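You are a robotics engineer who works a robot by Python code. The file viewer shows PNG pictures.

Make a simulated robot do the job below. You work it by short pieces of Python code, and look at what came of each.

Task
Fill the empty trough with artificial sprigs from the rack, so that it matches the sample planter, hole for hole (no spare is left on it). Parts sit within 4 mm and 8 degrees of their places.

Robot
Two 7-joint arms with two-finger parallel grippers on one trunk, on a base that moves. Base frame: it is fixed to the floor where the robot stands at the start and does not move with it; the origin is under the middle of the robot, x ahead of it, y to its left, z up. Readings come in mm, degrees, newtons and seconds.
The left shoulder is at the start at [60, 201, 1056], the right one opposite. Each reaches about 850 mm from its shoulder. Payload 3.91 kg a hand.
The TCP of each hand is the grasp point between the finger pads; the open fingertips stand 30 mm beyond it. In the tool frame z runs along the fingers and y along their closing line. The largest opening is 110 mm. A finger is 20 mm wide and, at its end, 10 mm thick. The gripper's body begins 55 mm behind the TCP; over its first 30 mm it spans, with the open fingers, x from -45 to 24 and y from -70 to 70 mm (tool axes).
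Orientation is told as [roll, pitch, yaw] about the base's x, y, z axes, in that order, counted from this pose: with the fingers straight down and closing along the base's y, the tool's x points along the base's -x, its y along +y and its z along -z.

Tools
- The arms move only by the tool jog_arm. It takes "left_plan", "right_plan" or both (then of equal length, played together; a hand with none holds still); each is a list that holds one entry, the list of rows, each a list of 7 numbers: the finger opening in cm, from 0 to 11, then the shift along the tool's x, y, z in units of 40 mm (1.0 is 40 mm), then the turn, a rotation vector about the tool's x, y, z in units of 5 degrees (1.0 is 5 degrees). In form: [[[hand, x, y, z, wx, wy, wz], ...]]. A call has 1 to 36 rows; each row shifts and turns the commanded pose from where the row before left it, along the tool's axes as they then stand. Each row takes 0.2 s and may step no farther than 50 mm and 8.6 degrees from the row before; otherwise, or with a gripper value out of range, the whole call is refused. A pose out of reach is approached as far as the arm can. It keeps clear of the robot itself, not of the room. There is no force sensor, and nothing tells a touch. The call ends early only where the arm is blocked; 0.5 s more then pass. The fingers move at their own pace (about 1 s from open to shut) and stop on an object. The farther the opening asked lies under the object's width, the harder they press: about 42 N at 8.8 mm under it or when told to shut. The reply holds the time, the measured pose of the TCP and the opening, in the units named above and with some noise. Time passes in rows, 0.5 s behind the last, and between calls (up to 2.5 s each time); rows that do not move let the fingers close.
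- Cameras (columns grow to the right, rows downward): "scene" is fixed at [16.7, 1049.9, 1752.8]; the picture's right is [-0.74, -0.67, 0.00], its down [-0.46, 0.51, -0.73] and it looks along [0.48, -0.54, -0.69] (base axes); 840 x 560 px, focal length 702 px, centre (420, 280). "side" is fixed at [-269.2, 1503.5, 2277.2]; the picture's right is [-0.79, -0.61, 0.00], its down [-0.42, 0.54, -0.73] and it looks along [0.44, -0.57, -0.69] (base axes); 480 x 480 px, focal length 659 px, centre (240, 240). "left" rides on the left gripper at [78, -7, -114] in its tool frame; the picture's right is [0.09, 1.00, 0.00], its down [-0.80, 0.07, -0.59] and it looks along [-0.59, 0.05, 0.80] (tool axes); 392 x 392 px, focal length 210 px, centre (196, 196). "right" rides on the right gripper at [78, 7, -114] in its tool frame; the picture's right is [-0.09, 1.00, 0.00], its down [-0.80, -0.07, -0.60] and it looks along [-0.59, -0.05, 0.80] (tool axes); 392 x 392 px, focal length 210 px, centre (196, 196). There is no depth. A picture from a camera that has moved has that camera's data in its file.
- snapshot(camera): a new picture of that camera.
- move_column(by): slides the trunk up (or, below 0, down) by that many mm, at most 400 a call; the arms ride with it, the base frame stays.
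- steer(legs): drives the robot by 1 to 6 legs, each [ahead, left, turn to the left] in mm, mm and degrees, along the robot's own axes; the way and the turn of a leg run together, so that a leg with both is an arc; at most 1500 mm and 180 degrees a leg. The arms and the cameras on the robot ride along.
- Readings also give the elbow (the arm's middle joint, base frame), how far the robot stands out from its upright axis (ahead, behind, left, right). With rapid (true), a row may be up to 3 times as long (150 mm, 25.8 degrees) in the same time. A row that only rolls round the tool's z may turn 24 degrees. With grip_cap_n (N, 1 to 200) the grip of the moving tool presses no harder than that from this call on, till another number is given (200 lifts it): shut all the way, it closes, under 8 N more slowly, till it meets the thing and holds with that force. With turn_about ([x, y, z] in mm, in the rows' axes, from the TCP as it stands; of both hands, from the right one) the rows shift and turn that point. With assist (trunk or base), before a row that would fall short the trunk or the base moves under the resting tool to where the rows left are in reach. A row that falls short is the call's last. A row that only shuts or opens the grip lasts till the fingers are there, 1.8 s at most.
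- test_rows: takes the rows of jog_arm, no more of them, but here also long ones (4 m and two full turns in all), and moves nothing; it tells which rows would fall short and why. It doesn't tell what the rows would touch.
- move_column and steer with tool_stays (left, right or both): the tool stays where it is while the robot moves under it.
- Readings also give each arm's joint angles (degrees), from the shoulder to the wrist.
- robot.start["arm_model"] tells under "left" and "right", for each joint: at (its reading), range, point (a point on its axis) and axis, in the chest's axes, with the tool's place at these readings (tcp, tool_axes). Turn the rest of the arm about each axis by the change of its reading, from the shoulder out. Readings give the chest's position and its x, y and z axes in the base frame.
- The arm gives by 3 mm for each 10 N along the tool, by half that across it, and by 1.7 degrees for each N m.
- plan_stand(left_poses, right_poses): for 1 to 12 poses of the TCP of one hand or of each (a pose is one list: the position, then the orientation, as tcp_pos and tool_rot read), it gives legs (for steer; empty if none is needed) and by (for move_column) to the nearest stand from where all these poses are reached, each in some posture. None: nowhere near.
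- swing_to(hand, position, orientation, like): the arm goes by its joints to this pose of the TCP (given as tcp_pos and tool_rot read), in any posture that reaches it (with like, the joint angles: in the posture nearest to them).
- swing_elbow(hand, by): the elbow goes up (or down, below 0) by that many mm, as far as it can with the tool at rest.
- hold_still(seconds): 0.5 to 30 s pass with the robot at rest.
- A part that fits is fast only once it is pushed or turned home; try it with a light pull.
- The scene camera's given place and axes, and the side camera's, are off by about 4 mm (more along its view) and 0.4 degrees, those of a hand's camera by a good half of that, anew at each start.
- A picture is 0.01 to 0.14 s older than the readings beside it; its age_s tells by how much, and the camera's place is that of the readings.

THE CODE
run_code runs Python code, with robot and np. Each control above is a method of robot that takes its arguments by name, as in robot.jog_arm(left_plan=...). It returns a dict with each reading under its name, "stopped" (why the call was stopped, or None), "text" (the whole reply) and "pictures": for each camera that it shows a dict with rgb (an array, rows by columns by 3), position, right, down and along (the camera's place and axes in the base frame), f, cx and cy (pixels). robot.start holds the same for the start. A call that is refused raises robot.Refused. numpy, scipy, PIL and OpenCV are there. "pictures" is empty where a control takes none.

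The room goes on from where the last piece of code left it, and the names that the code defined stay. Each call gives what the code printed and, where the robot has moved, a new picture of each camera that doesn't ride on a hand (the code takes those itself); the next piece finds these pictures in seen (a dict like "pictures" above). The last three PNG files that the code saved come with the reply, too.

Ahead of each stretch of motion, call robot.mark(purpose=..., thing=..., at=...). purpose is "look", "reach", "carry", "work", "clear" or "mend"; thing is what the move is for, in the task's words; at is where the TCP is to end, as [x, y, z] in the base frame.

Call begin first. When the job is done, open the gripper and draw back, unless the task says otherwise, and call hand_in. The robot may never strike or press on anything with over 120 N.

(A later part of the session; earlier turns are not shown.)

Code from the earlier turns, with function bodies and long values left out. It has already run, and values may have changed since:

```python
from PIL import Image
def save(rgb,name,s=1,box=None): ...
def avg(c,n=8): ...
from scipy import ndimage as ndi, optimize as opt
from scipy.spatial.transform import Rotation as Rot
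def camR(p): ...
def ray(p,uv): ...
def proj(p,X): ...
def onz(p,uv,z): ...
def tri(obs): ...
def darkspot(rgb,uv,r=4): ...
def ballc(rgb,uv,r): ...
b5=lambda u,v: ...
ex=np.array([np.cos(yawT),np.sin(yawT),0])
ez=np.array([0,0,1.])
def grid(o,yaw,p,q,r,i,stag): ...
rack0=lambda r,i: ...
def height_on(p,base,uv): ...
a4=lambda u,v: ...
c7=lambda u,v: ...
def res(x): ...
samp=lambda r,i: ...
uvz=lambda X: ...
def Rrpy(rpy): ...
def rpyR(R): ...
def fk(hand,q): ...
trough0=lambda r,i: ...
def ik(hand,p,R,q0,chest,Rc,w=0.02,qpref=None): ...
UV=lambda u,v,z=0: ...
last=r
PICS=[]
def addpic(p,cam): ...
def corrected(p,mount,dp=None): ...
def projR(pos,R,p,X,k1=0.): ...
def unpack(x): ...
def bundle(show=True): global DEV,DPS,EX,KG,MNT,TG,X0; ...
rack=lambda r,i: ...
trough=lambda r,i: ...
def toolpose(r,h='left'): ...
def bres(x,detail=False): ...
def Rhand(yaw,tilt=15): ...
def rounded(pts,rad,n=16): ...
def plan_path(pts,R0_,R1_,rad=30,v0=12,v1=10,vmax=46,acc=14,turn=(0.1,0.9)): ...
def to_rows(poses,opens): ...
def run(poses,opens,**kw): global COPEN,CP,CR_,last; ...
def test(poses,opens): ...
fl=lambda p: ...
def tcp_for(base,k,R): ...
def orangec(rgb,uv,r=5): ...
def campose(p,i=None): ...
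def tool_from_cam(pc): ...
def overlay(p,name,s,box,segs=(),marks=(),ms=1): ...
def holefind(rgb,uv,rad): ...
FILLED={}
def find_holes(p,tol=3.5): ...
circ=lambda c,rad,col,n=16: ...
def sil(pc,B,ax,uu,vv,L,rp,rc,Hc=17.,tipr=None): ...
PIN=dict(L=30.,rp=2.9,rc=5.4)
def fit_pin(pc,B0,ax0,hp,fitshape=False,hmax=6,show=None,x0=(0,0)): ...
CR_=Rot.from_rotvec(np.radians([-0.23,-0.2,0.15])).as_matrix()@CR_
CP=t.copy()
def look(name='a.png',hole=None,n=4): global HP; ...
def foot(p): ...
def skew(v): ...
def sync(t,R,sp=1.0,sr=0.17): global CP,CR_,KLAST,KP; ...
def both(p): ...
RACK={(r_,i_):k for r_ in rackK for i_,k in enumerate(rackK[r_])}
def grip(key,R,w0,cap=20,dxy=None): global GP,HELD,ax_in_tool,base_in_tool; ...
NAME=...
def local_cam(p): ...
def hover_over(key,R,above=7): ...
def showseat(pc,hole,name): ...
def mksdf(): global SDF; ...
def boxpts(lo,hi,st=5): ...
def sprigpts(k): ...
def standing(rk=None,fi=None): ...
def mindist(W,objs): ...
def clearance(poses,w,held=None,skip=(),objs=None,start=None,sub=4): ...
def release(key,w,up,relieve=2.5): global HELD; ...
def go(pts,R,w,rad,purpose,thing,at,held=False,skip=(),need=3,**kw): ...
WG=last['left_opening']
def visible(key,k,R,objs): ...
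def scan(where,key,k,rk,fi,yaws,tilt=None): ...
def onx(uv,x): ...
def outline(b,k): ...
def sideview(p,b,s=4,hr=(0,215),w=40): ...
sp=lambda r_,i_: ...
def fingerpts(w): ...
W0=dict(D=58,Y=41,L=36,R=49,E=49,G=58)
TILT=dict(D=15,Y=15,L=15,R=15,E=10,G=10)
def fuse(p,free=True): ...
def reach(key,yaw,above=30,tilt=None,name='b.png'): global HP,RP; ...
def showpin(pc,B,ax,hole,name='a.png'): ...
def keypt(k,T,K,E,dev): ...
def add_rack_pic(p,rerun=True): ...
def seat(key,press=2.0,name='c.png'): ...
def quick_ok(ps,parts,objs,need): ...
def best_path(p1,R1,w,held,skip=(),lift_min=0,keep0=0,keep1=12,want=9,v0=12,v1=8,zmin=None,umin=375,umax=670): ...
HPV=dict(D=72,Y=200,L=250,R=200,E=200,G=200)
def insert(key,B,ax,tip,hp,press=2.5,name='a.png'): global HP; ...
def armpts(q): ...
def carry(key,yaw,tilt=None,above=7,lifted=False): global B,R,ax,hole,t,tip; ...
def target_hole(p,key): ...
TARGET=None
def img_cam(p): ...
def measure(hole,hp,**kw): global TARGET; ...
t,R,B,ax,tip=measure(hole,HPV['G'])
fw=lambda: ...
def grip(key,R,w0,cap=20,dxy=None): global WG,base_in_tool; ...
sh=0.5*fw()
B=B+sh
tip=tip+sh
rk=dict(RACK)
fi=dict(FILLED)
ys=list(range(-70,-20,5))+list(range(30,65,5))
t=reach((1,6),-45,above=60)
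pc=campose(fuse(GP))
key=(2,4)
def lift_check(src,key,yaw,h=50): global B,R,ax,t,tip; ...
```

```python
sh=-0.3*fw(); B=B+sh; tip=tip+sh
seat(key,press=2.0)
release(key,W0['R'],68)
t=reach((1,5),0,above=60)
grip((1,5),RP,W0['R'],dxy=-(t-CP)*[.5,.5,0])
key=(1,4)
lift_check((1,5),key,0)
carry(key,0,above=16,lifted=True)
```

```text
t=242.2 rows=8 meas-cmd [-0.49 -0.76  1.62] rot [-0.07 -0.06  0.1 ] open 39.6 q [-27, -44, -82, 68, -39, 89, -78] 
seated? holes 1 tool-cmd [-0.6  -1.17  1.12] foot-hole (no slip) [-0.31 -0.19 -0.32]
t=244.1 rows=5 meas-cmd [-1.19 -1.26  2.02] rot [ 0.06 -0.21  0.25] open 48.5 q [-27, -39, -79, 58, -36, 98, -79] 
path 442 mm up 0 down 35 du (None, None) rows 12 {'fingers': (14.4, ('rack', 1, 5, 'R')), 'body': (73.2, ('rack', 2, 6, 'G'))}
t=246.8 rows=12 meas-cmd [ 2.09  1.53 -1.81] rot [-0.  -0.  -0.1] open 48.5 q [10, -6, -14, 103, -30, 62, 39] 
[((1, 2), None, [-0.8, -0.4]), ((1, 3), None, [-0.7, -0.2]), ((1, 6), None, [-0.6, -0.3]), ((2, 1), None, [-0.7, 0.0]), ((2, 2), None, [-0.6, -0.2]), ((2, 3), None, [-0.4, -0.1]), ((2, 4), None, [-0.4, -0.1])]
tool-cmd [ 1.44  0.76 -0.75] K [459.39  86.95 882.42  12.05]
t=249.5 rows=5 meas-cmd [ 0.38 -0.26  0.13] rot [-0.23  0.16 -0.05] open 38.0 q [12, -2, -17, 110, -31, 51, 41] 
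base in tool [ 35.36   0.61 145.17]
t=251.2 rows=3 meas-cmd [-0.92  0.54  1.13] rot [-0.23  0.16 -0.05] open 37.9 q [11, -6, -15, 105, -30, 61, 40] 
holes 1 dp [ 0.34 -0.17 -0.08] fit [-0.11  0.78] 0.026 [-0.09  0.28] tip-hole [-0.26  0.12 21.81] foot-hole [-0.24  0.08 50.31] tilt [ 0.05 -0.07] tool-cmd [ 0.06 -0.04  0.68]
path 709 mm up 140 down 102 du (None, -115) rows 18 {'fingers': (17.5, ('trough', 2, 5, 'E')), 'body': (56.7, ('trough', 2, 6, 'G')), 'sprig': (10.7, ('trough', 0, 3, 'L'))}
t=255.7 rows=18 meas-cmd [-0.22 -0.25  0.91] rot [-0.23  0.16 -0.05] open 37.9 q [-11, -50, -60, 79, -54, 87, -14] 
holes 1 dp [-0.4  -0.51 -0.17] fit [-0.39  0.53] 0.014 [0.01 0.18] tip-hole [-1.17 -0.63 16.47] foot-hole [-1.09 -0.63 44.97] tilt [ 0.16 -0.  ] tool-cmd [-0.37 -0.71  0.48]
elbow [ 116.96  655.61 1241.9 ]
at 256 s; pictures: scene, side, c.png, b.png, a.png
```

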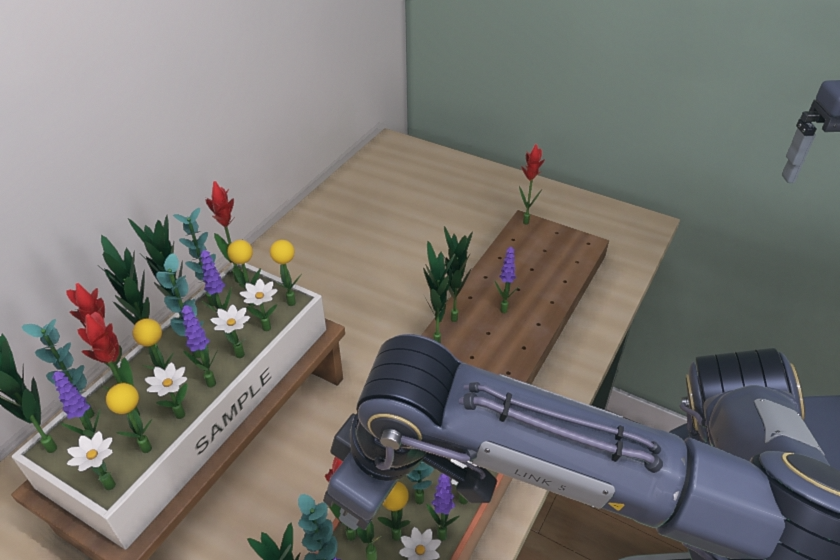

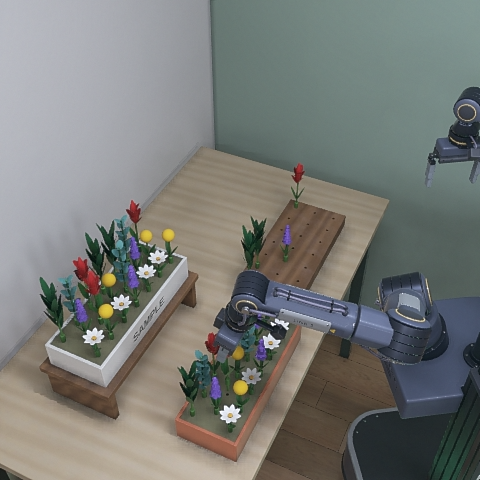

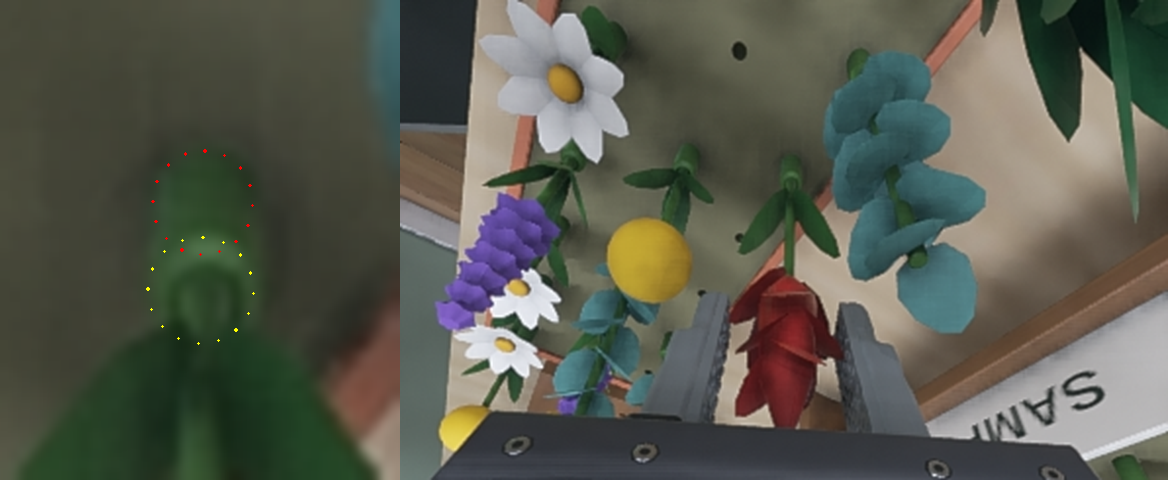

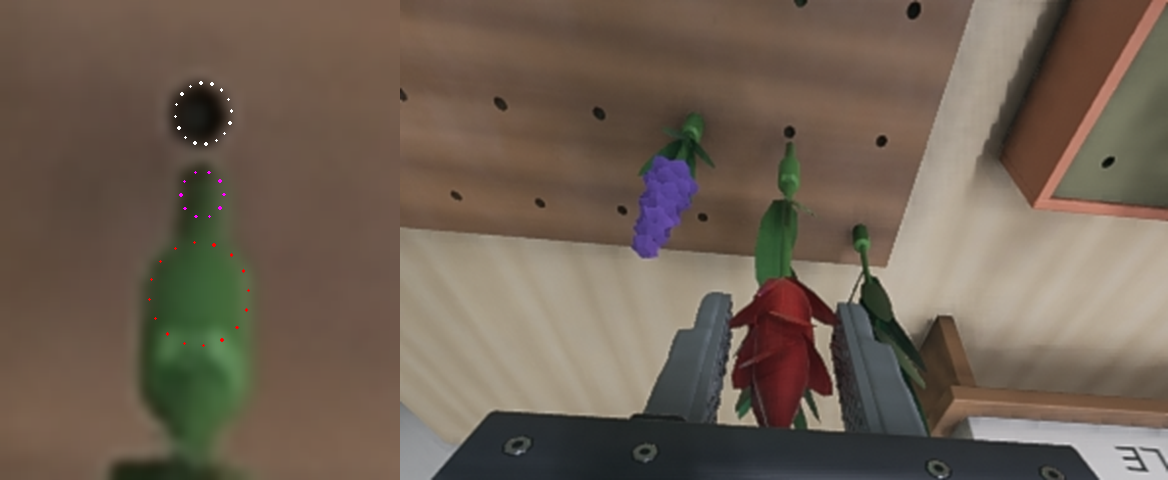

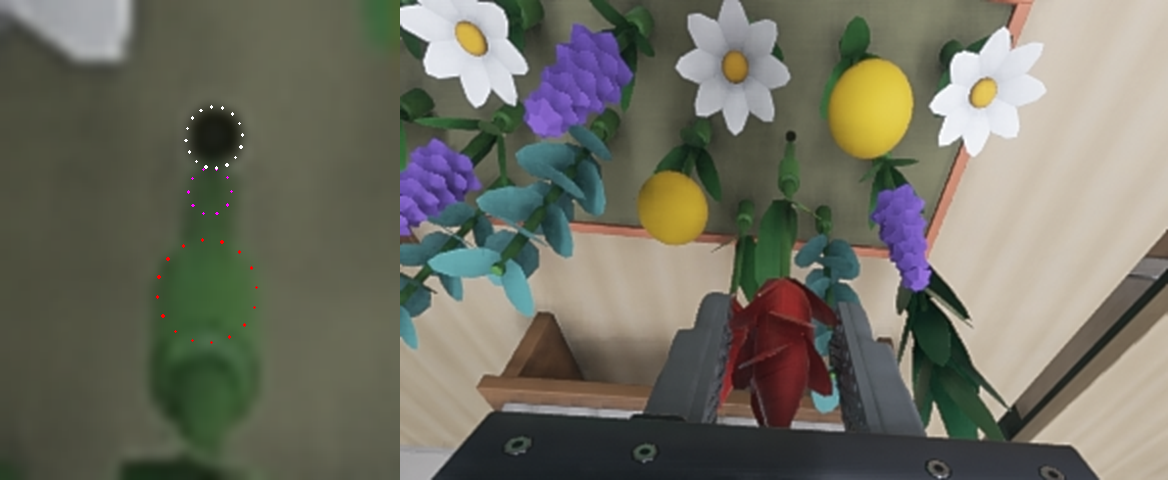

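```python
sh=0.3*fw(); B=B+sh; tip=tip+sh
seat(key,press=2.0)
release(key,W0['R']-1,68)
t=reach((2,0),0,above=60)
grip((2,0),RP,W0['R'],dxy=-(t-CP)*[.5,.5,0])
key=(2,0)
lift_check((2,0),key,60)
carry(key,62,above=17,lifted=True)
```

```text
t=257.7 rows=8 meas-cmd [-0.4  -0.57  2.01] rot [-0.07 -0.12 -0.03] open 37.9 q [-11, -53, -64, 84, -56, 81, -13] 
seated? holes 0 tool-cmd [-0.04 -0.75  2.3 ] foot-hole (no slip) [0.68 0.08 0.01]
t=259.4 rows=5 meas-cmd [-0.9   1.23  1.11] rot [-0.07 -0.12 -0.03] open 48.1 q [-11, -48, -58, 75, -53, 90, -16] 
path 778 mm up 20 down 15 du (None, None) rows 19 {'fingers': (11.5, ('rack', 2, 5, 'G')), 'body': (82.7, ('trough', 2, 6, 'G'))}
t=264.4 rows=19 meas-cmd [0.23 0.91 1.03] rot [ 0.02 -0.1   0.  ] open 48.1 q [-10, 42, -28, 50, -12, 77, 47] 
[((1, 3), None, [-0.1, 0.1]), ((2, 1), None, [0.3, 0.2]), ((2, 2), None, [0.2, 0.1]), ((2, 3), None, [0.1, -0.0]), ((2, 4), None, [-0.1, -0.0])]
tool-cmd [-0.1   0.36  1.14] K [459.39  86.96 882.4   12.05]
t=267.0 rows=5 meas-cmd [-0.42  1.56  1.64] rot [-0.04  0.2  -0.1 ] open 37.0 q [-10, 44, -28, 58, -12, 68, 49] 
base in tool [ 36.23  -0.56 146.48]
t=268.2 rows=3 meas-cmd [-1.52  0.56  2.44] rot [-0.04  0.2  -0.1 ] open 37.0 q [-10, 43, -28, 51, -12, 76, 48] 
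holes 0 dp [0. 0. 0.] fit [ 1.1  -0.73] 0.025 [-0.09  0.28] tip-hole [ 0.45 -0.43 20.94] foot-hole [ 0.28 -0.38 49.44] tilt [-0.34  0.1 ] tool-cmd [-1.09  0.16  1.25]
path 600 mm up 40 down 22 du (-60, -65) rows 16 {'fingers': (17.6, ('trough', 2, 1, 'E')), 'body': (87.4, ('rack', 2, 6, 'G')), 'sprig': (9.2, ('rack', 1, 4, 'L'))}
t=272.4 rows=16 meas-cmd [ 0.66  1.49 -0.17] rot [-0.  -0.  -0.2] open 37.0 q [-26, -27, -53, 99, -54, 88, 91] 
holes 1 dp [0.22 0.66 0.19] fit [ 1.15 -0.65] 0.017 [0.01 0.16] tip-hole [ 1.27  3.59 17.37] foot-hole [ 1.16  3.39 45.87] tilt [-0.22 -0.39] tool-cmd [0.41 2.32 0.37]
elbow [ 216.63  583.41 1315.4 ]
at 272 s; pictures: scene, side, c.png, b.png, a.png
```

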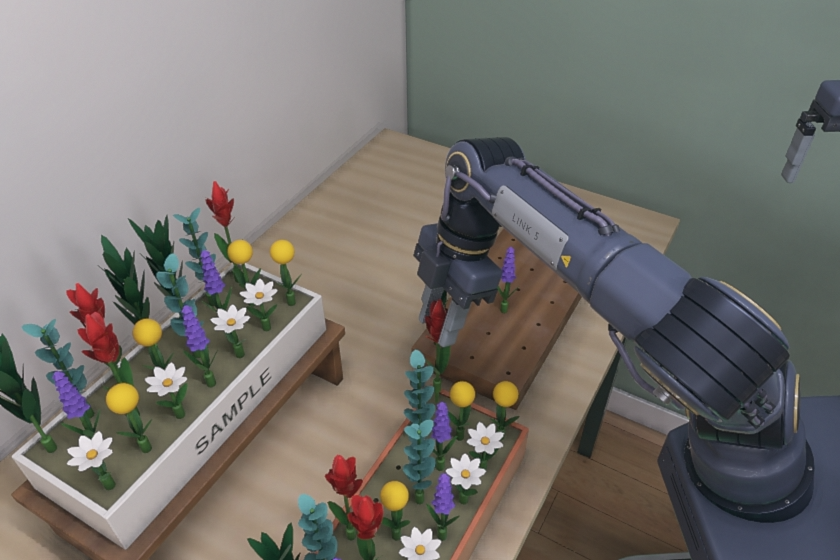

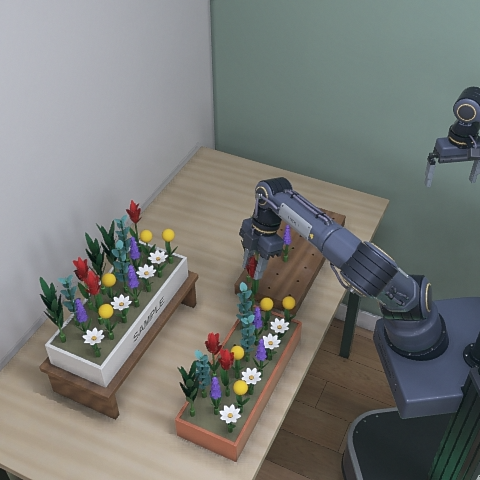

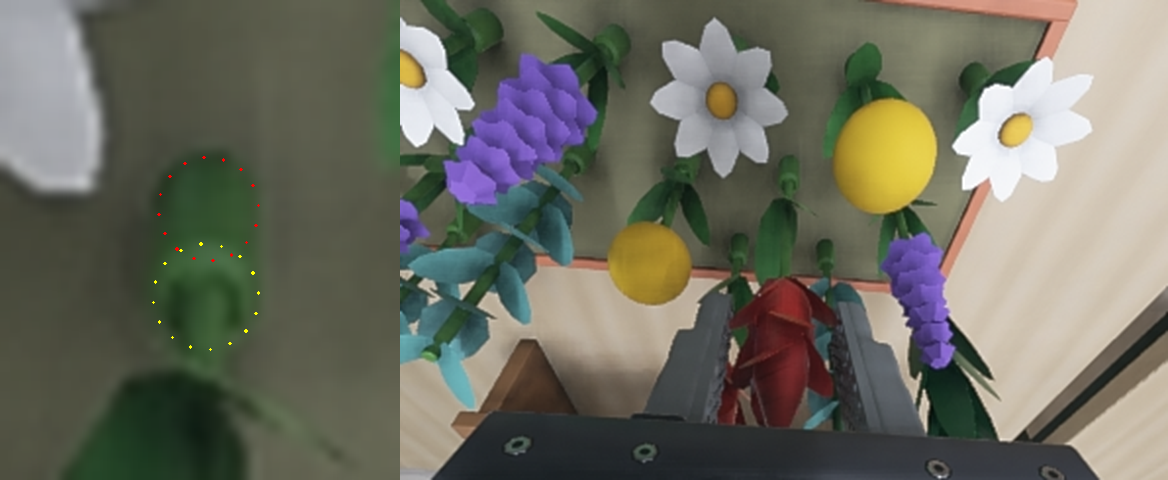

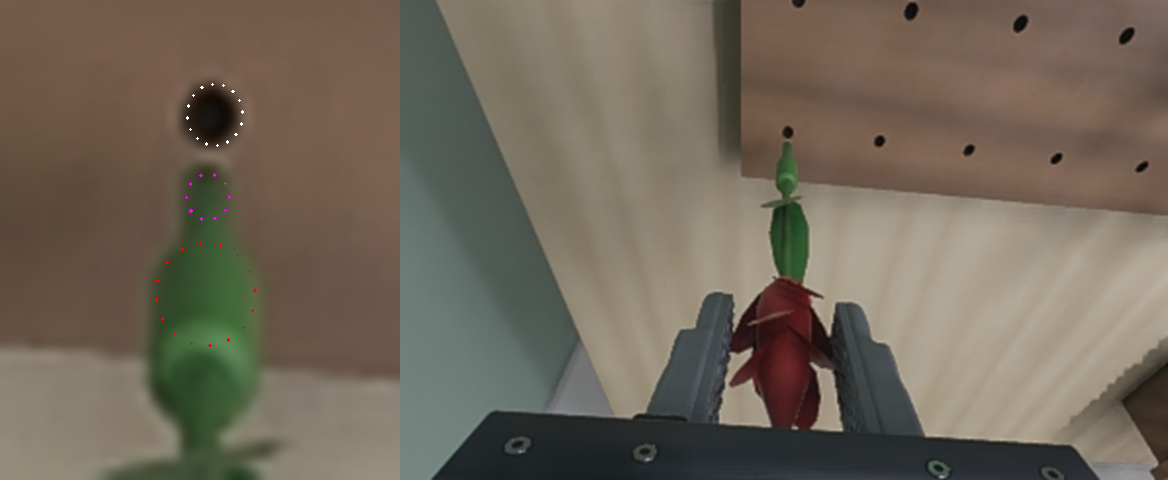

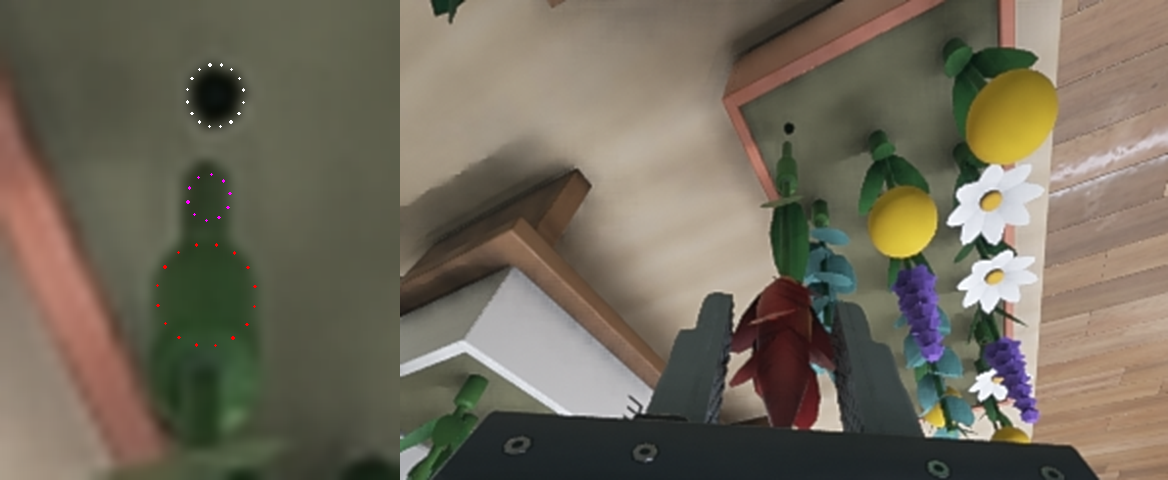

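```python
sh=-1.2*fw(); B=B+sh; tip=tip+sh
seat(key,press=2.0)
release(key,W0['R']-1,68)
rk=dict(RACK); fi=dict(FILLED); W0['G']=53
ys=list(range(-85,-50,5))+list(range(50,135,5)); print(' '*11,''.join(f'{y:>4}' for y in ys))
for a,b in [((2,6),(2,3)),((2,5),(2,2))]:
    scan('rack',a,'G',rk,fi,ys); scan('trough',b,'G',rk,fi,ys); del rk[a]; fi[b]='G'
```

```text
t=274.4 rows=8 meas-cmd [-0.7   0.07  2.78] rot [ 0.33 -0.3  -0.15] open 37.0 q [-28, -27, -59, 106, -56, 80, 95] 
seated? holes 0 tool-cmd [-1.41  0.16  2.8 ] foot-hole (no slip) [-0.5   0.03  0.48]
t=276.0 rows=5 meas-cmd [-0.5   0.27 -0.42] rot [-0.14  0.24 -0.15] open 47.8 q [-26, -27, -50, 96, -53, 92, 90] 
             -85 -80 -75 -70 -65 -60 -55  50  55  60  65  70  75  80  85  90  95 100 105 110 115 120 125 130
G ra (2, 6)   25  24  22  19  17  14  12   5   8  11  12  12  12  13  13  13  13  13  12  12  12  11   8   5
G tr (2, 3)  -2x -4x -6x -5x  -5  -5  -5   8  11  14  16  14  11   7   3  -0  -2  -5  -6  -5  -5  -5  -5  -6
G ra (2, 5)   44  42  41  41  41  41  42  76  73  71  68  65  62  59  56  53  50  48  46  44  43  42  42  42
G tr (2, 2)   3x  7x 10x 11x  10   7  5x  -6  -5  -5 -5x -5x -6x -4x -2x -1x  1x  4x  7x  10  12  11   8   5
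at 276 s; pictures: scene, side, c.png
```

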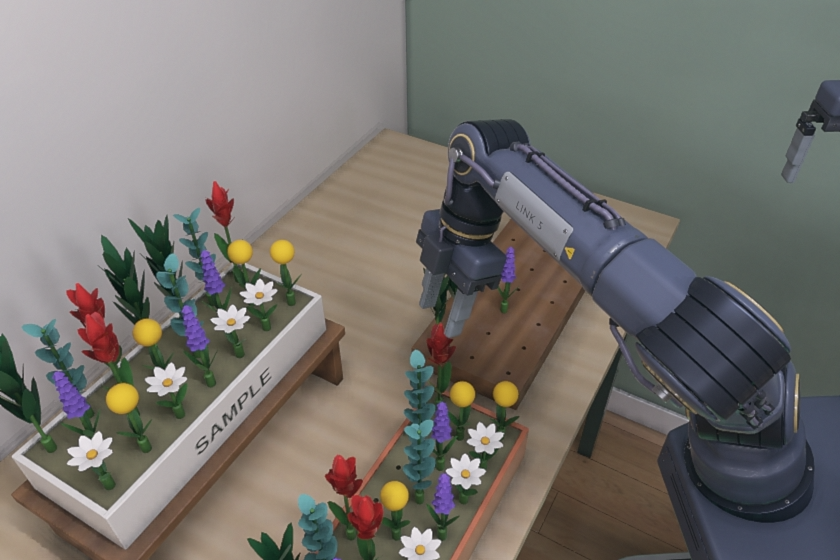

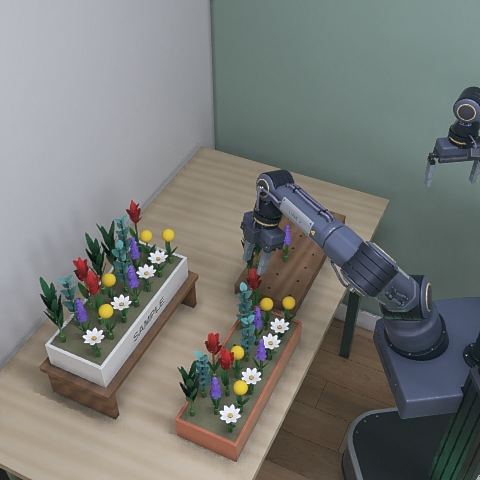

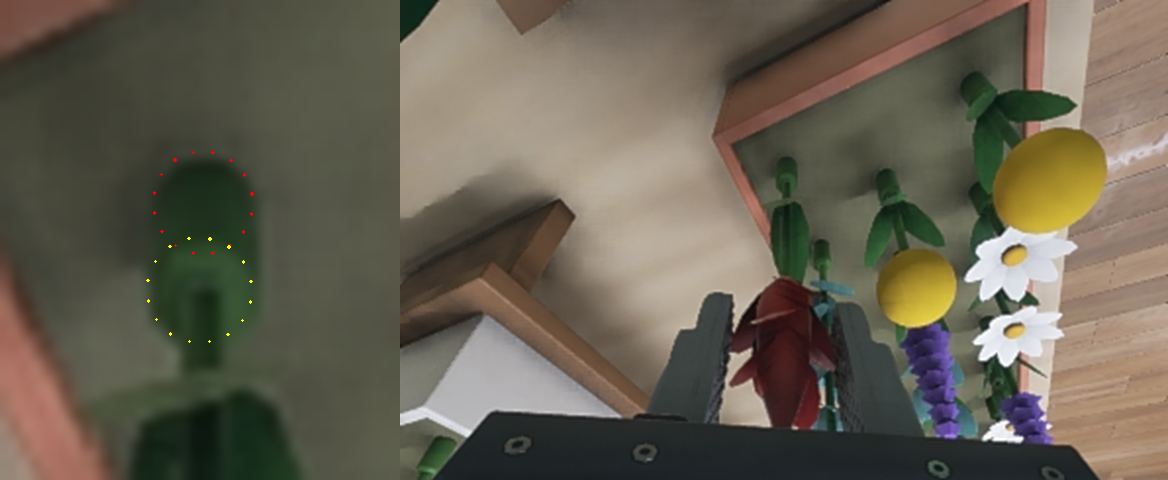

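```python
W0['G']=55
t=reach((2,6),65,above=65)
grip((2,6),RP,W0['G'],dxy=-(t-CP)*[.5,.5,0])
key=(2,3)
lift_check((2,6),key,65)
carry(key,65,above=19,lifted=True)
```

```text
path 161 mm up 0 down 15 du (None, None) rows 6 {'fingers': (3.7, ('rack', 2, 6, 'G')), 'body': (77.4, ('rack', 2, 5, 'G'))}
t=277.8 rows=6 meas-cmd [ 0.58 -0.28 -0.62] rot [-0.12 -0.07 -0.22] open 55.2 q [-21, 17, -75, 80, -6, 76, 72] 
[((0, 6), None, [0.2, -1.1]), ((1, 6), None, [-0.1, -0.8])]
tool-cmd [ 0.15  0.59 -0.1 ] K [459.5   86.89 882.31  12.06]
t=281.0 rows=5 meas-cmd [-0.67 -0.31 -0.14] rot [ 0.12  0.07 -0.28] open 45.9 q [-15, 20, -72, 88, -2, 65, 71] 
base in tool [ 27.17  -0.24 162.88]
t=282.5 rows=3 meas-cmd [-1.07  0.29 -0.24] rot [ 0.14  0.17 -0.27] open 45.8 q [-21, 17, -74, 82, -6, 74, 72] 
holes 0 dp [0. 0. 0.] fit [ 0.64 -1.02] 0.101 [-0.08  0.26] tip-hole [ 0.29  1.78 20.58] foot-hole [ 0.18  1.66 49.08] tilt [-0.22 -0.24] tool-cmd [-0.76  0.44 -0.11]
path 375 mm up 40 down 22 du (None, 65) rows 11 {'fingers': (22.4, ('rack', 2, 5, 'G')), 'body': (65.5, ('rack', 2, 5, 'G')), 'sprig': (12.1, ('trough', 2, 4, 'R'))}
t=285.9 rows=11 meas-cmd [ 0.44 -0.02 -0.43] rot [ 0.14  0.17 -0.27] open 45.8 q [14, -4, -73, 80, -10, 73, 35] 
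holes 1 dp [-0.16 -0.57 -0.15] fit [ 1.27 -0.4 ] 0.022 [0.01 0.17] tip-hole [ 0.27  1.56 18.42] foot-hole [ 0.23  1.37 46.92] tilt [-0.08 -0.39] tool-cmd [-0.12 -0.07 -0.58]
elbow [ 240.07  458.   1372.5 ]
at 286 s; pictures: scene, side, b.png, a.png
```

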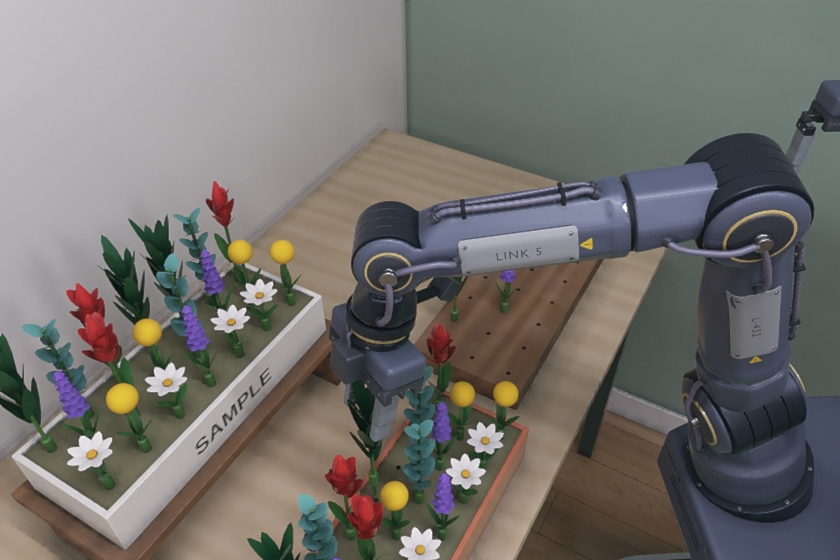

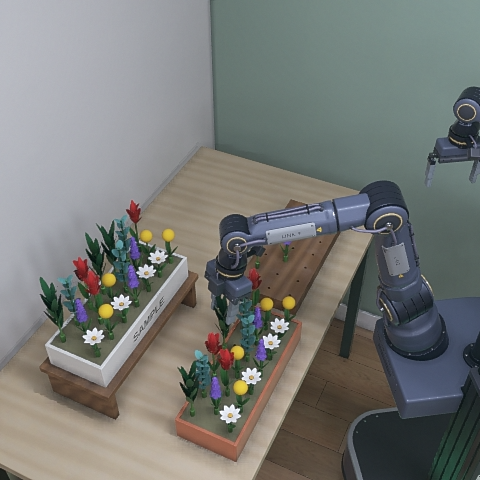

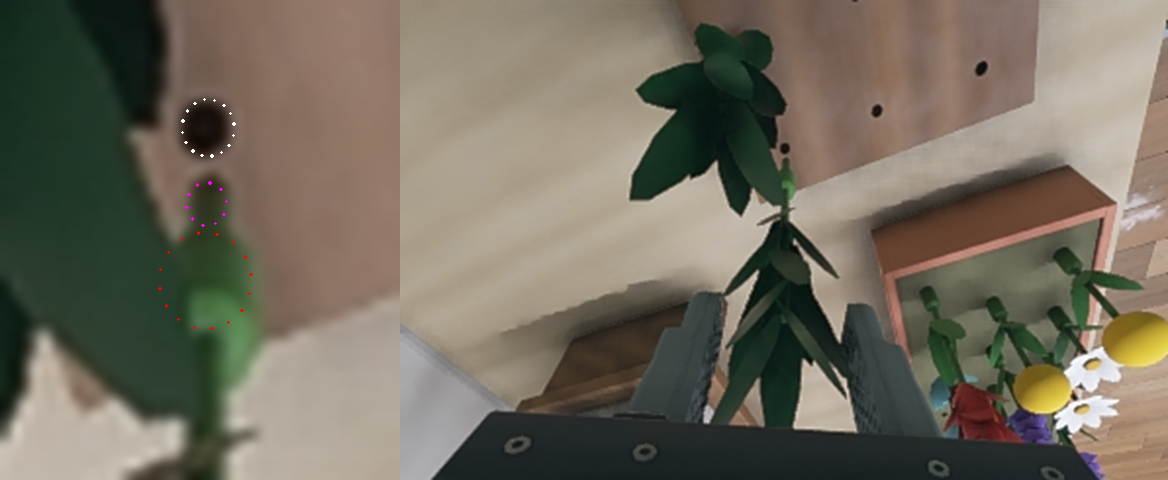

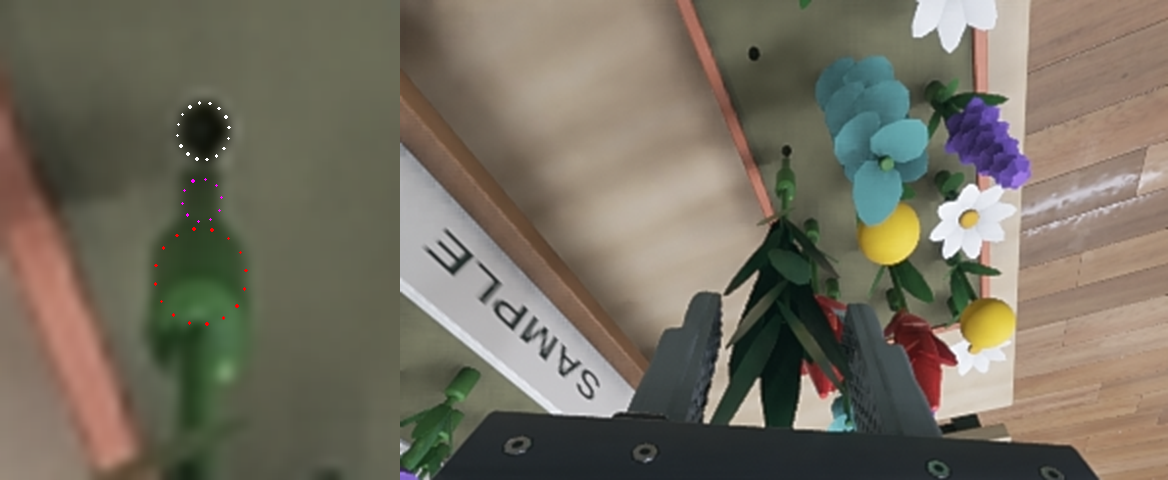

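```python
seat(key,press=2.0)
release(key,W0['G'],75)
t=reach((2,5),85,above=65)
grip((2,5),RP,W0['G'],dxy=-(t-CP)*[.5,.5,0])
key=(2,2)
lift_check((2,5),key,115)
carry(key,115,above=19,lifted=True)
```

```text
t=288.0 rows=8 meas-cmd [ 0.14 -0.54  1.2 ] rot [ 0.02  0.09 -0.28] open 45.8 q [18, 4, -77, 86, 0, 64, 28] 
seated? holes 0 tool-cmd [-0.61 -0.26  2.22] foot-hole (no slip) [-0.44 -0.38  0.68]
t=290.0 rows=6 meas-cmd [ 1.64 -0.14  1.3 ] rot [-0.26 -0.25 -0.15] open 54.8 q [11, -6, -72, 75, -13, 78, 37] 
path 379 mm up 0 down 15 du (None, None) rows 11 {'fingers': (3.9, ('rack', 2, 5, 'G')), 'body': (78.2, ('rack', 2, 5, 'G'))}
t=293.2 rows=11 meas-cmd [0.52 0.39 1.46] rot [-0.29 -0.13 -0.02] open 54.8 q [4, 15, -32, 74, -18, 85, 108] 
[((0, 4), None, [-0.5, 0.2]), ((0, 5), None, [-0.4, -0.0]), ((0, 6), None, [-0.3, -0.1]), ((1, 5), None, [-0.3, -0.0]), ((1, 6), None, [-0.3, -0.2]), ((2, 4), None, [-0.2, 0.1])]
tool-cmd [-0.09 -0.03  0.98] K [459.5   86.92 882.27  12.06]
t=295.9 rows=5 meas-cmd [-1.21  1.24 -0.2 ] rot [-0.17  0.57  0.  ] open 45.6 q [7, 18, -33, 82, -16, 74, 109] 
base in tool [ 28.53  -1.65 162.89]
t=297.1 rows=3 meas-cmd [-1.71  0.24  1.9 ] rot [ 0.11 -0.09  0.08] open 41.9 q [4, 15, -33, 76, -18, 82, 109] 
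holes 0 dp [0. 0. 0.] fit [-24.38  -6.88] 0.002 [-0.09  0.  ] tip-hole [ 12.25 -25.88  21.91] foot-hole [ 10.61 -22.74  50.19] tilt [-3.29  6.32] tool-cmd [-1.05  0.27  1.22]
Traceback (most recent call last):
  File "code67", line 7, in <module>
    lift_check((2,5),key,115)
    ~~~~~~~~~~^^^^^^^^^^^^^^^
  File "code62", line 8, in lift_check
    assert np.linalg.norm((tip-rack(*src))[:2])<5 and abs(last['left_opening']-WG)<1.5
           ^^^^^^^^^^^^^^^^^^^^^^^^^^^^^^^^^^^^^^^^^^^^^^^^^^^^^^^^^^^^^^^^^^^^^^^^^^^
AssertionError
at 297 s; pictures: scene, side, c.png, b.png
```

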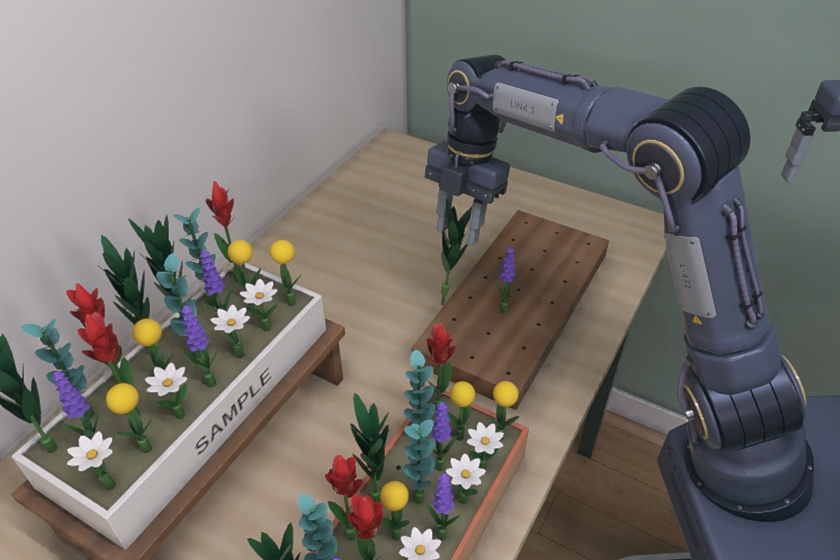

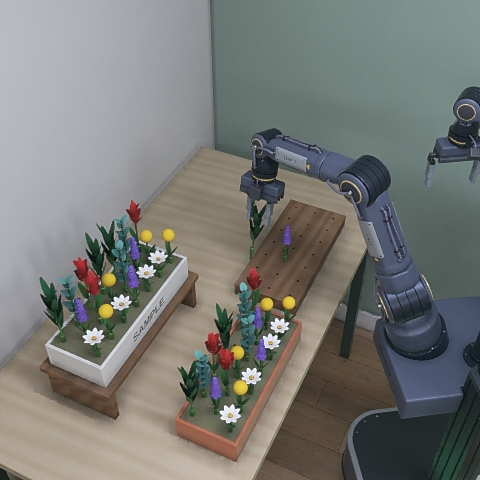

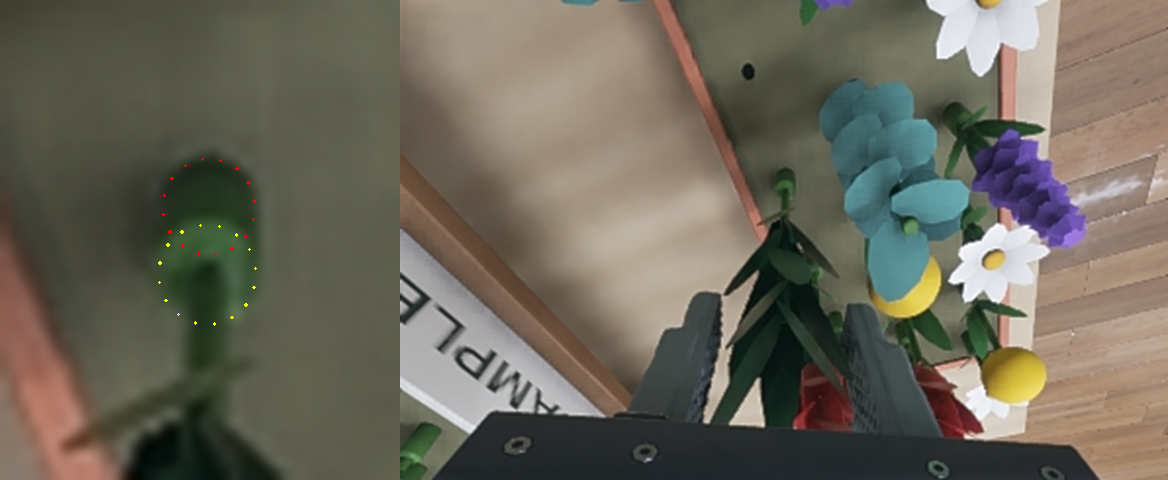

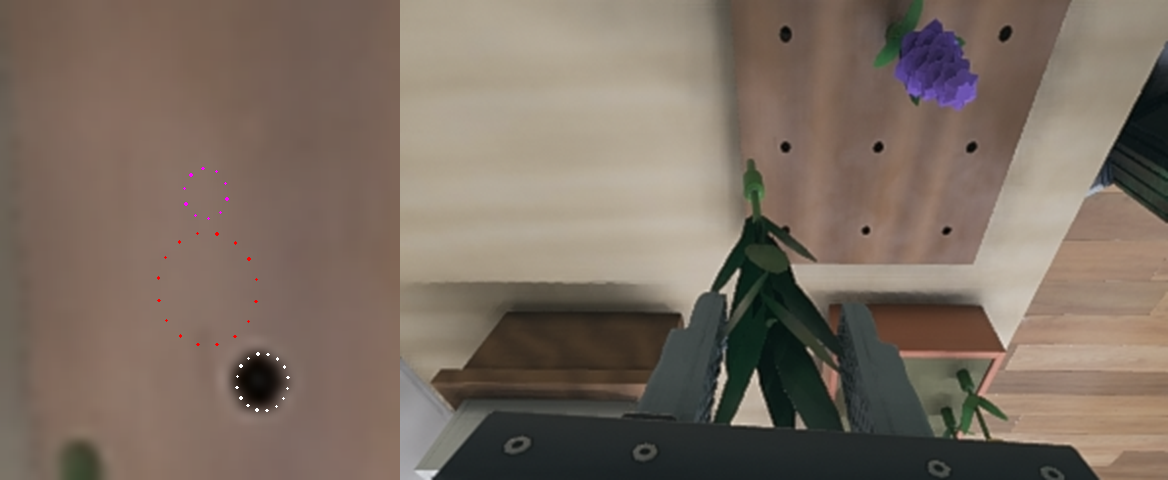

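```python
HP=avg('left',8); i=add_rack_pic(fuse(HP)); pcl=campose(PICS[i][1],i); tL,RL=tool_from_cam(pcl); print(tL-CP)
psc=corrected(avg('scene',8),MNT['scene']); psd=corrected(avg('side',8),MNT['side'])
ims=[overlay(pcl,None,12,(160,70,200,140)),overlay(psc,None,12,(428,245,468,315)),overlay(psd,None,18,(237,222,267,269))]
Image.fromarray(np.hstack([np.array(m)[:840] for m in ims])).save('a.png')
```

```text
[((0, 4), None, [-0.4, 0.0]), ((0, 5), None, [-0.3, -0.1]), ((0, 6), None, [-0.3, 0.0]), ((1, 5), None, [-0.3, -0.1]), ((1, 6), None, [-0.4, -0.0]), ((2, 4), None, [-0.4, -0.1]), ((2, 5), None, [-0.4, -0.1])]
[-1.4   0.23  1.24]
at 297 s; pictures: a.png
```

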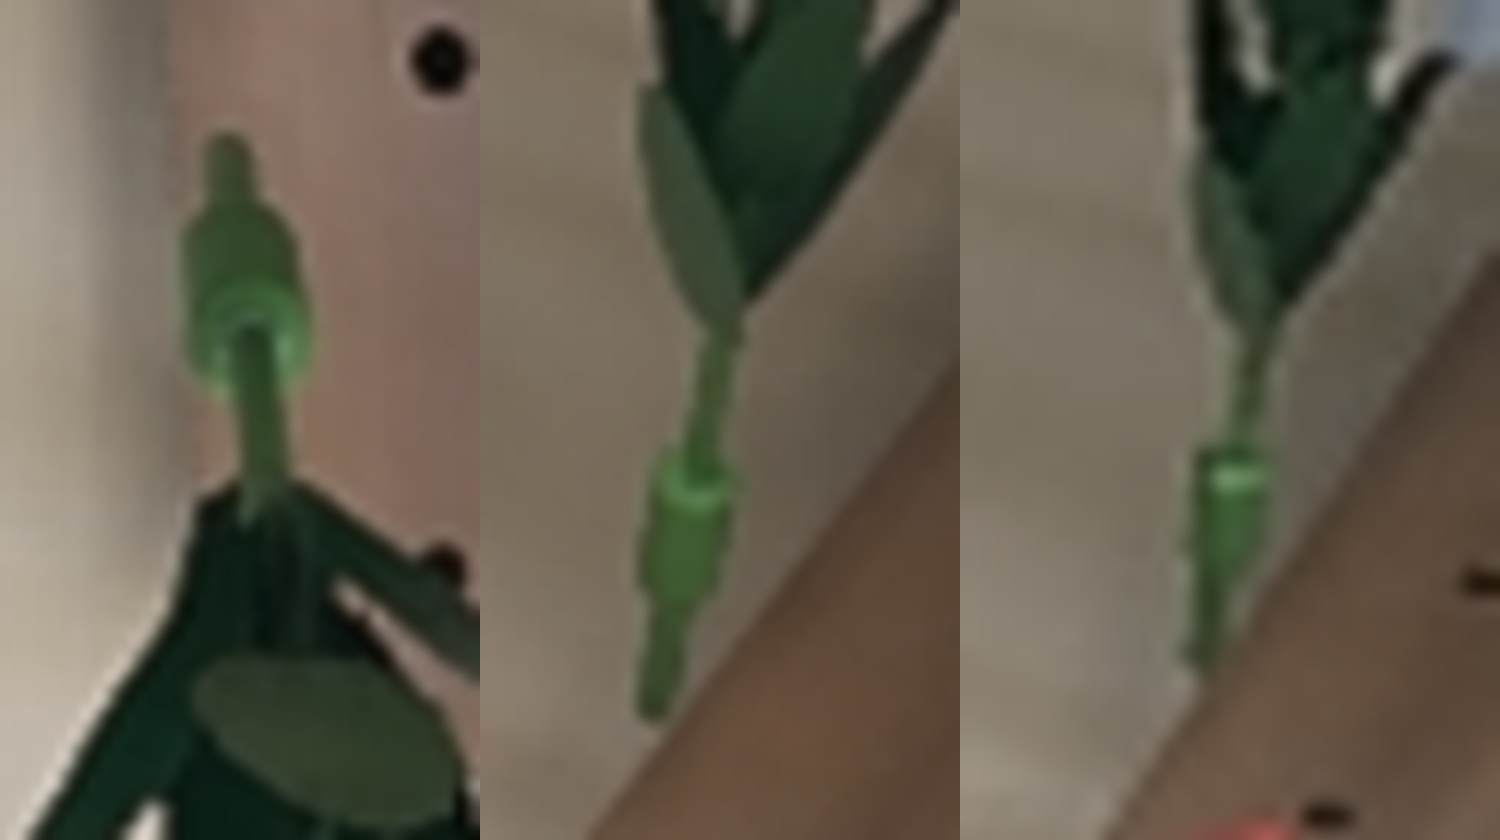

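```python
ph=lambda u,v:np.array([160+u/12,70+v/12]); pS=lambda u,v:np.array([428+(u-480)/12,245+v/12])
pts_=[(-27.0,ph(227,155),pS(656,702)),(0,ph(240,255),pS(681,570)),(20,ph(251,340),pS(699,480))]
lines=[(pcl,ph(267,480)),(psc,pS(720,340))]
def fr(x):
    Bx=x[:3]; a_=np.array([x[3],x[4],1.]); a_/=np.linalg.norm(a_); o=[]
    for h,u1,u2 in pts_: o+=list((proj(pcl,Bx+a_*h)-u1)/.4)+list((proj(psc,Bx+a_*h)-u2)/.4)
    for (p_,uv),h in zip(lines,x[5:7]): o+=list((proj(p_,Bx+a_*h)-uv)/.3)
    g_=RL.T@(Bx+a_*160-tL); o+=[g_[0]/2.5,g_[1]/2.5,(g_[2]-5)/3]
    return o
o=opt.least_squares(fr,np.r_[rack(2,5)+ez*50+ex*20,0,0,50,50]); print(o.x,np.round(o.fun,1))
Bx=o.x[:3]; a_=np.array([o.x[3],o.x[4],1.]); a_/=np.linalg.norm(a_)
print('tilt',np.degrees(np.arccos(a_[2])),'foot in tool',RL.T@(Bx-tL),'axis in tool',RL.T@a_,'held point',RL.T@(Bx+a_*160-tL))
B2,ax2,x,rms,lv=fit_pin(pcl,Bx,a_,200); print(x,rms)
base_in_tool=RL.T@(Bx-tL); ax_in_tool=RL.T@a_; WG=last['left_opening']
def upright(yaw):
    R_=Rhand(yaw,10); a=R_@ax_in_tool; v=np.cross(a,ez); return Rot.from_rotvec(v/np.linalg.norm(v)*np.arcsin(np.linalg.norm(v))).as_matrix()@R_
for y in (-75,-70,-65,-60,105,110,115,120,125):
    R1=upright(y); g=trough(2,2)-R1@base_in_tool
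    print(y,clearance([(g,R1)],54,(HELD,base_in_tool,ax_in_tool),start=(g+ez*60,R1),sub=8))
```

```text
[540.84 412.01 936.28  -0.12  -0.02  48.9   46.94] [-0.2  0.1  0.3  0.1 -0.3  0.1 -0.1  0.9 -0.3 -0.1 -0.2 -0.8  0.2 -0.   0.7  0.1 -0.8 -0.9 -0.4]
tilt 6.6506317499480225 foot in tool [ 25.37 -20.63 160.22] axis in tool [-0.17  0.11 -0.98] held point [-2.12 -2.24  3.67]
[ 1.75 -0.2 ] 0.03054490474899031
-75 {'fingers': (7.9, ('trough', 1, 2, 'E')), 'body': (11.0, ('trough', 2, 3, 'G')), 'sprig': (9.4, ('trough', 2, 3, 'G'))}
-70 {'fingers': (10.3, ('trough', 2, 3, 'G')), 'body': (11.5, ('trough', 2, 3, 'G')), 'sprig': (9.0, ('trough', 2, 3, 'G'))}
-65 {'fingers': (8.0, ('trough', 2, 3, 'G')), 'body': (11.7, ('trough', 2, 3, 'G')), 'sprig': (9.0, ('trough', 2, 3, 'G'))}
-60 {'fingers': (6.1, ('trough', 2, 3, 'G')), 'body': (12.3, ('trough', 2, 3, 'G')), 'sprig': (9.3, ('trough', 2, 3, 'G'))}
105 {'fingers': (7.0, ('trough', 1, 1, 'L')), 'body': (20.1, ('trough', 2, 3, 'G')), 'sprig': (9.4, ('trough', 2, 3, 'G'))}
110 {'fingers': (6.3, ('trough', 1, 1, 'L')), 'body': (19.4, ('trough', 2, 3, 'G')), 'sprig': (9.0, ('trough', 2, 3, 'G'))}
115 {'fingers': (6.9, ('trough', 1, 1, 'L')), 'body': (18.6, ('trough', 2, 3, 'G')), 'sprig': (9.0, ('trough', 2, 3, 'G'))}
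120 {'fingers': (7.4, ('trough', 1, 1, 'L')), 'body': (17.6, ('trough', 2, 3, 'G')), 'sprig': (9.3, ('trough', 2, 3, 'G'))}
125 {'fingers': (7.3, ('trough', 1, 1, 'L')), 'body': (16.7, ('trough', 2, 3, 'G')), 'sprig': (9.6, ('trough', 2, 3, 'G'))}
at 297 s; pictures: none, as the robot has not moved
```

```python
sync(*both(HP))
key=(2,2); hole=trough(*key); R1=upright(118)
hv=hole+ez*(PIN['L']+19)-R1@base_in_tool; off=-(R1@base_in_tool)[2]
ps=best_path(hv,R1,WG,True,lift_min=20,keep0=0,keep1=12,v0=8,v1=7,zmin=917+11+PIN['L']+off)
robot.mark(purpose='carry',thing=NAME[HELD],at=fl(hv-ez*47.5))
run(ps,0)
def measure2(key,name='a.png'):
    global HP,TARGET
    TARGET=key; HP=avg('left',6); pc,hs,dp=img_cam(fuse(HP)); TARGET=None; t,R=tool_from_cam(pc); hole=trough(*key)
    B,ax,x,rms,lv=fit_pin(pc,t+R@base_in_tool,R@ax_in_tool,200); tip=B-ax*PIN['L']
    print(f'holes {len(hs)} dp',dp[:3],'fit',x,round(rms,3),lv,'tip-hole',tip-hole,'foot-hole',B-hole,'tilt',np.degrees(ax[:2]),'tool-cmd',t-CP)
    showpin(pc,B,ax,hole,name); return t,R,B,ax,tip
t,R,B,ax,tip=measure2(key); sync(*both(HP))
psc=corrected(avg('scene',6),MNT['scene']); c=proj(psc,hole).astype(int)
overlay(psc,'b.png',10,(c[0]-35,c[1]-60,c[0]+35,c[1]+15),[],circ(hole,3.5,(255,255,255))+circ(B,5.5,(255,0,0))+circ(B-ax*26,2.6,(255,0,255),10),1.2); None
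```

```text
path 377 mm up 40 down 22 du (None, 65) rows 11 {'fingers': (13.7, ('trough', 2, 3, 'G')), 'body': (64.4, ('trough', 2, 3, 'G')), 'sprig': (9.2, ('trough', 2, 3, 'G'))}
t=299.7 rows=11 meas-cmd [-0.69  0.75 -0.77] rot [-0.18  0.23  0.01] open 41.8 q [34, 5, -51, 75, -8, 89, 91] 
holes 1 dp [ 0.17 -0.2  -0.08] fit [1.36 0.09] 0.018 [0.01 0.14] tip-hole [-2.34  1.07 18.9 ] foot-hole [-2.11  1.01 47.4 ] tilt [ 0.45 -0.13] tool-cmd [-0.62  0.49 -0.09]
at 300 s; pictures: scene, side, a.png, b.png
```

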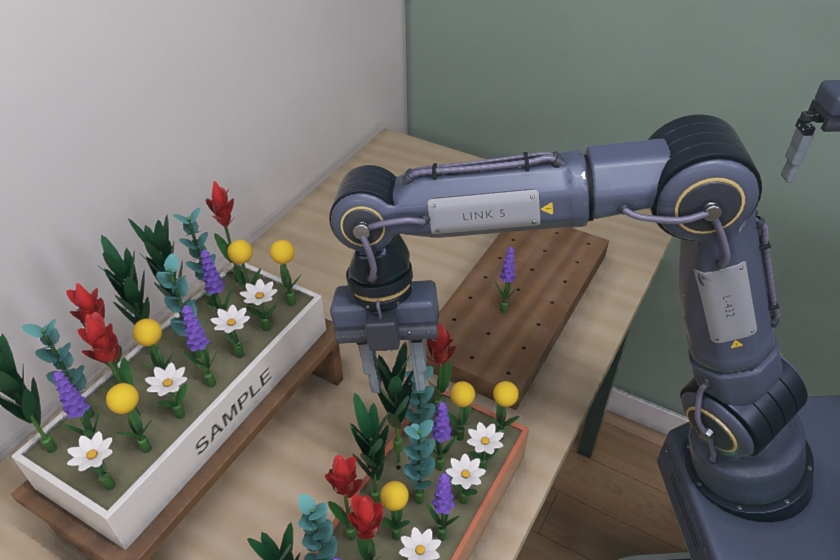

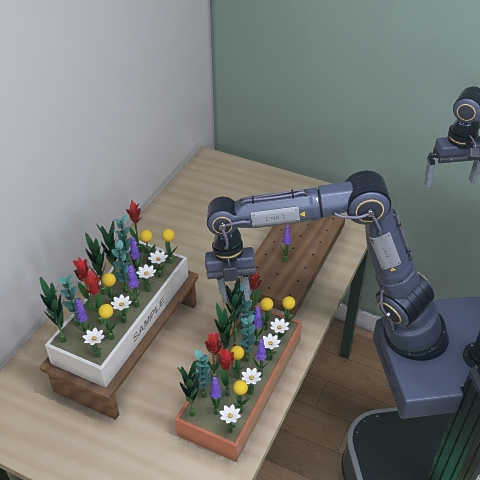

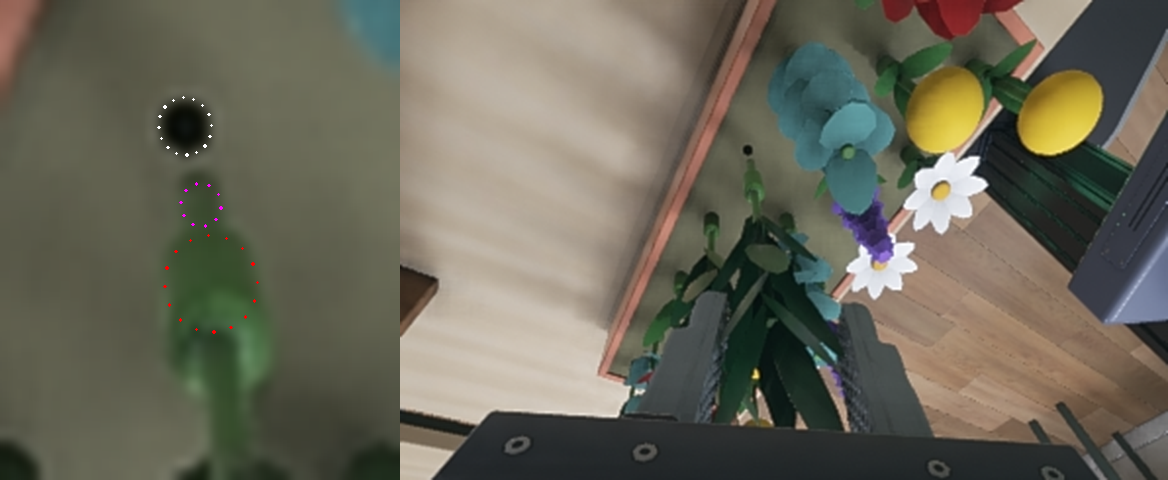

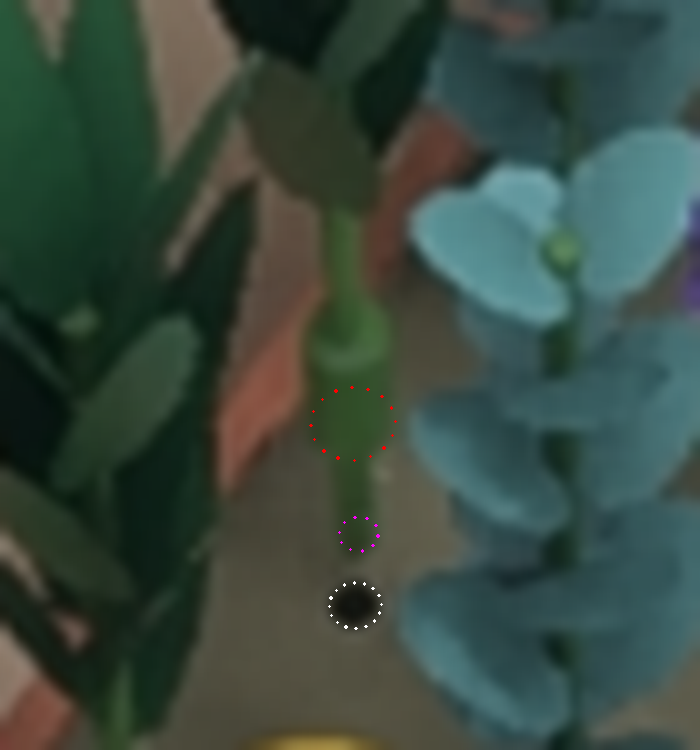

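```python
tip=tip-ez*1.0
fz,e=insert(key,B,ax,tip,160,press=1.5,name='c.png')
psc=corrected(avg('scene',6),MNT['scene']); c=proj(psc,hole).astype(int)
overlay(psc,'b.png',8,(c[0]-35,c[1]-60,c[0]+35,c[1]+15),[],circ(hole,5.5,(255,0,0))+circ(hole+ez*20,5.5,(255,255,0)),1.2); None
```

```text
t=301.5 rows=8 meas-cmd [-1.04  1.04  2.05] rot [-0.13  0.01 -0.12] open 41.8 q [35, 8, -51, 81, -6, 80, 90] 
seated? holes 0 tool-cmd [-1.29  1.05  2.56] foot-hole (no slip) [-0.8   0.19  1.12]
at 302 s; pictures: scene, side, c.png, b.png
```

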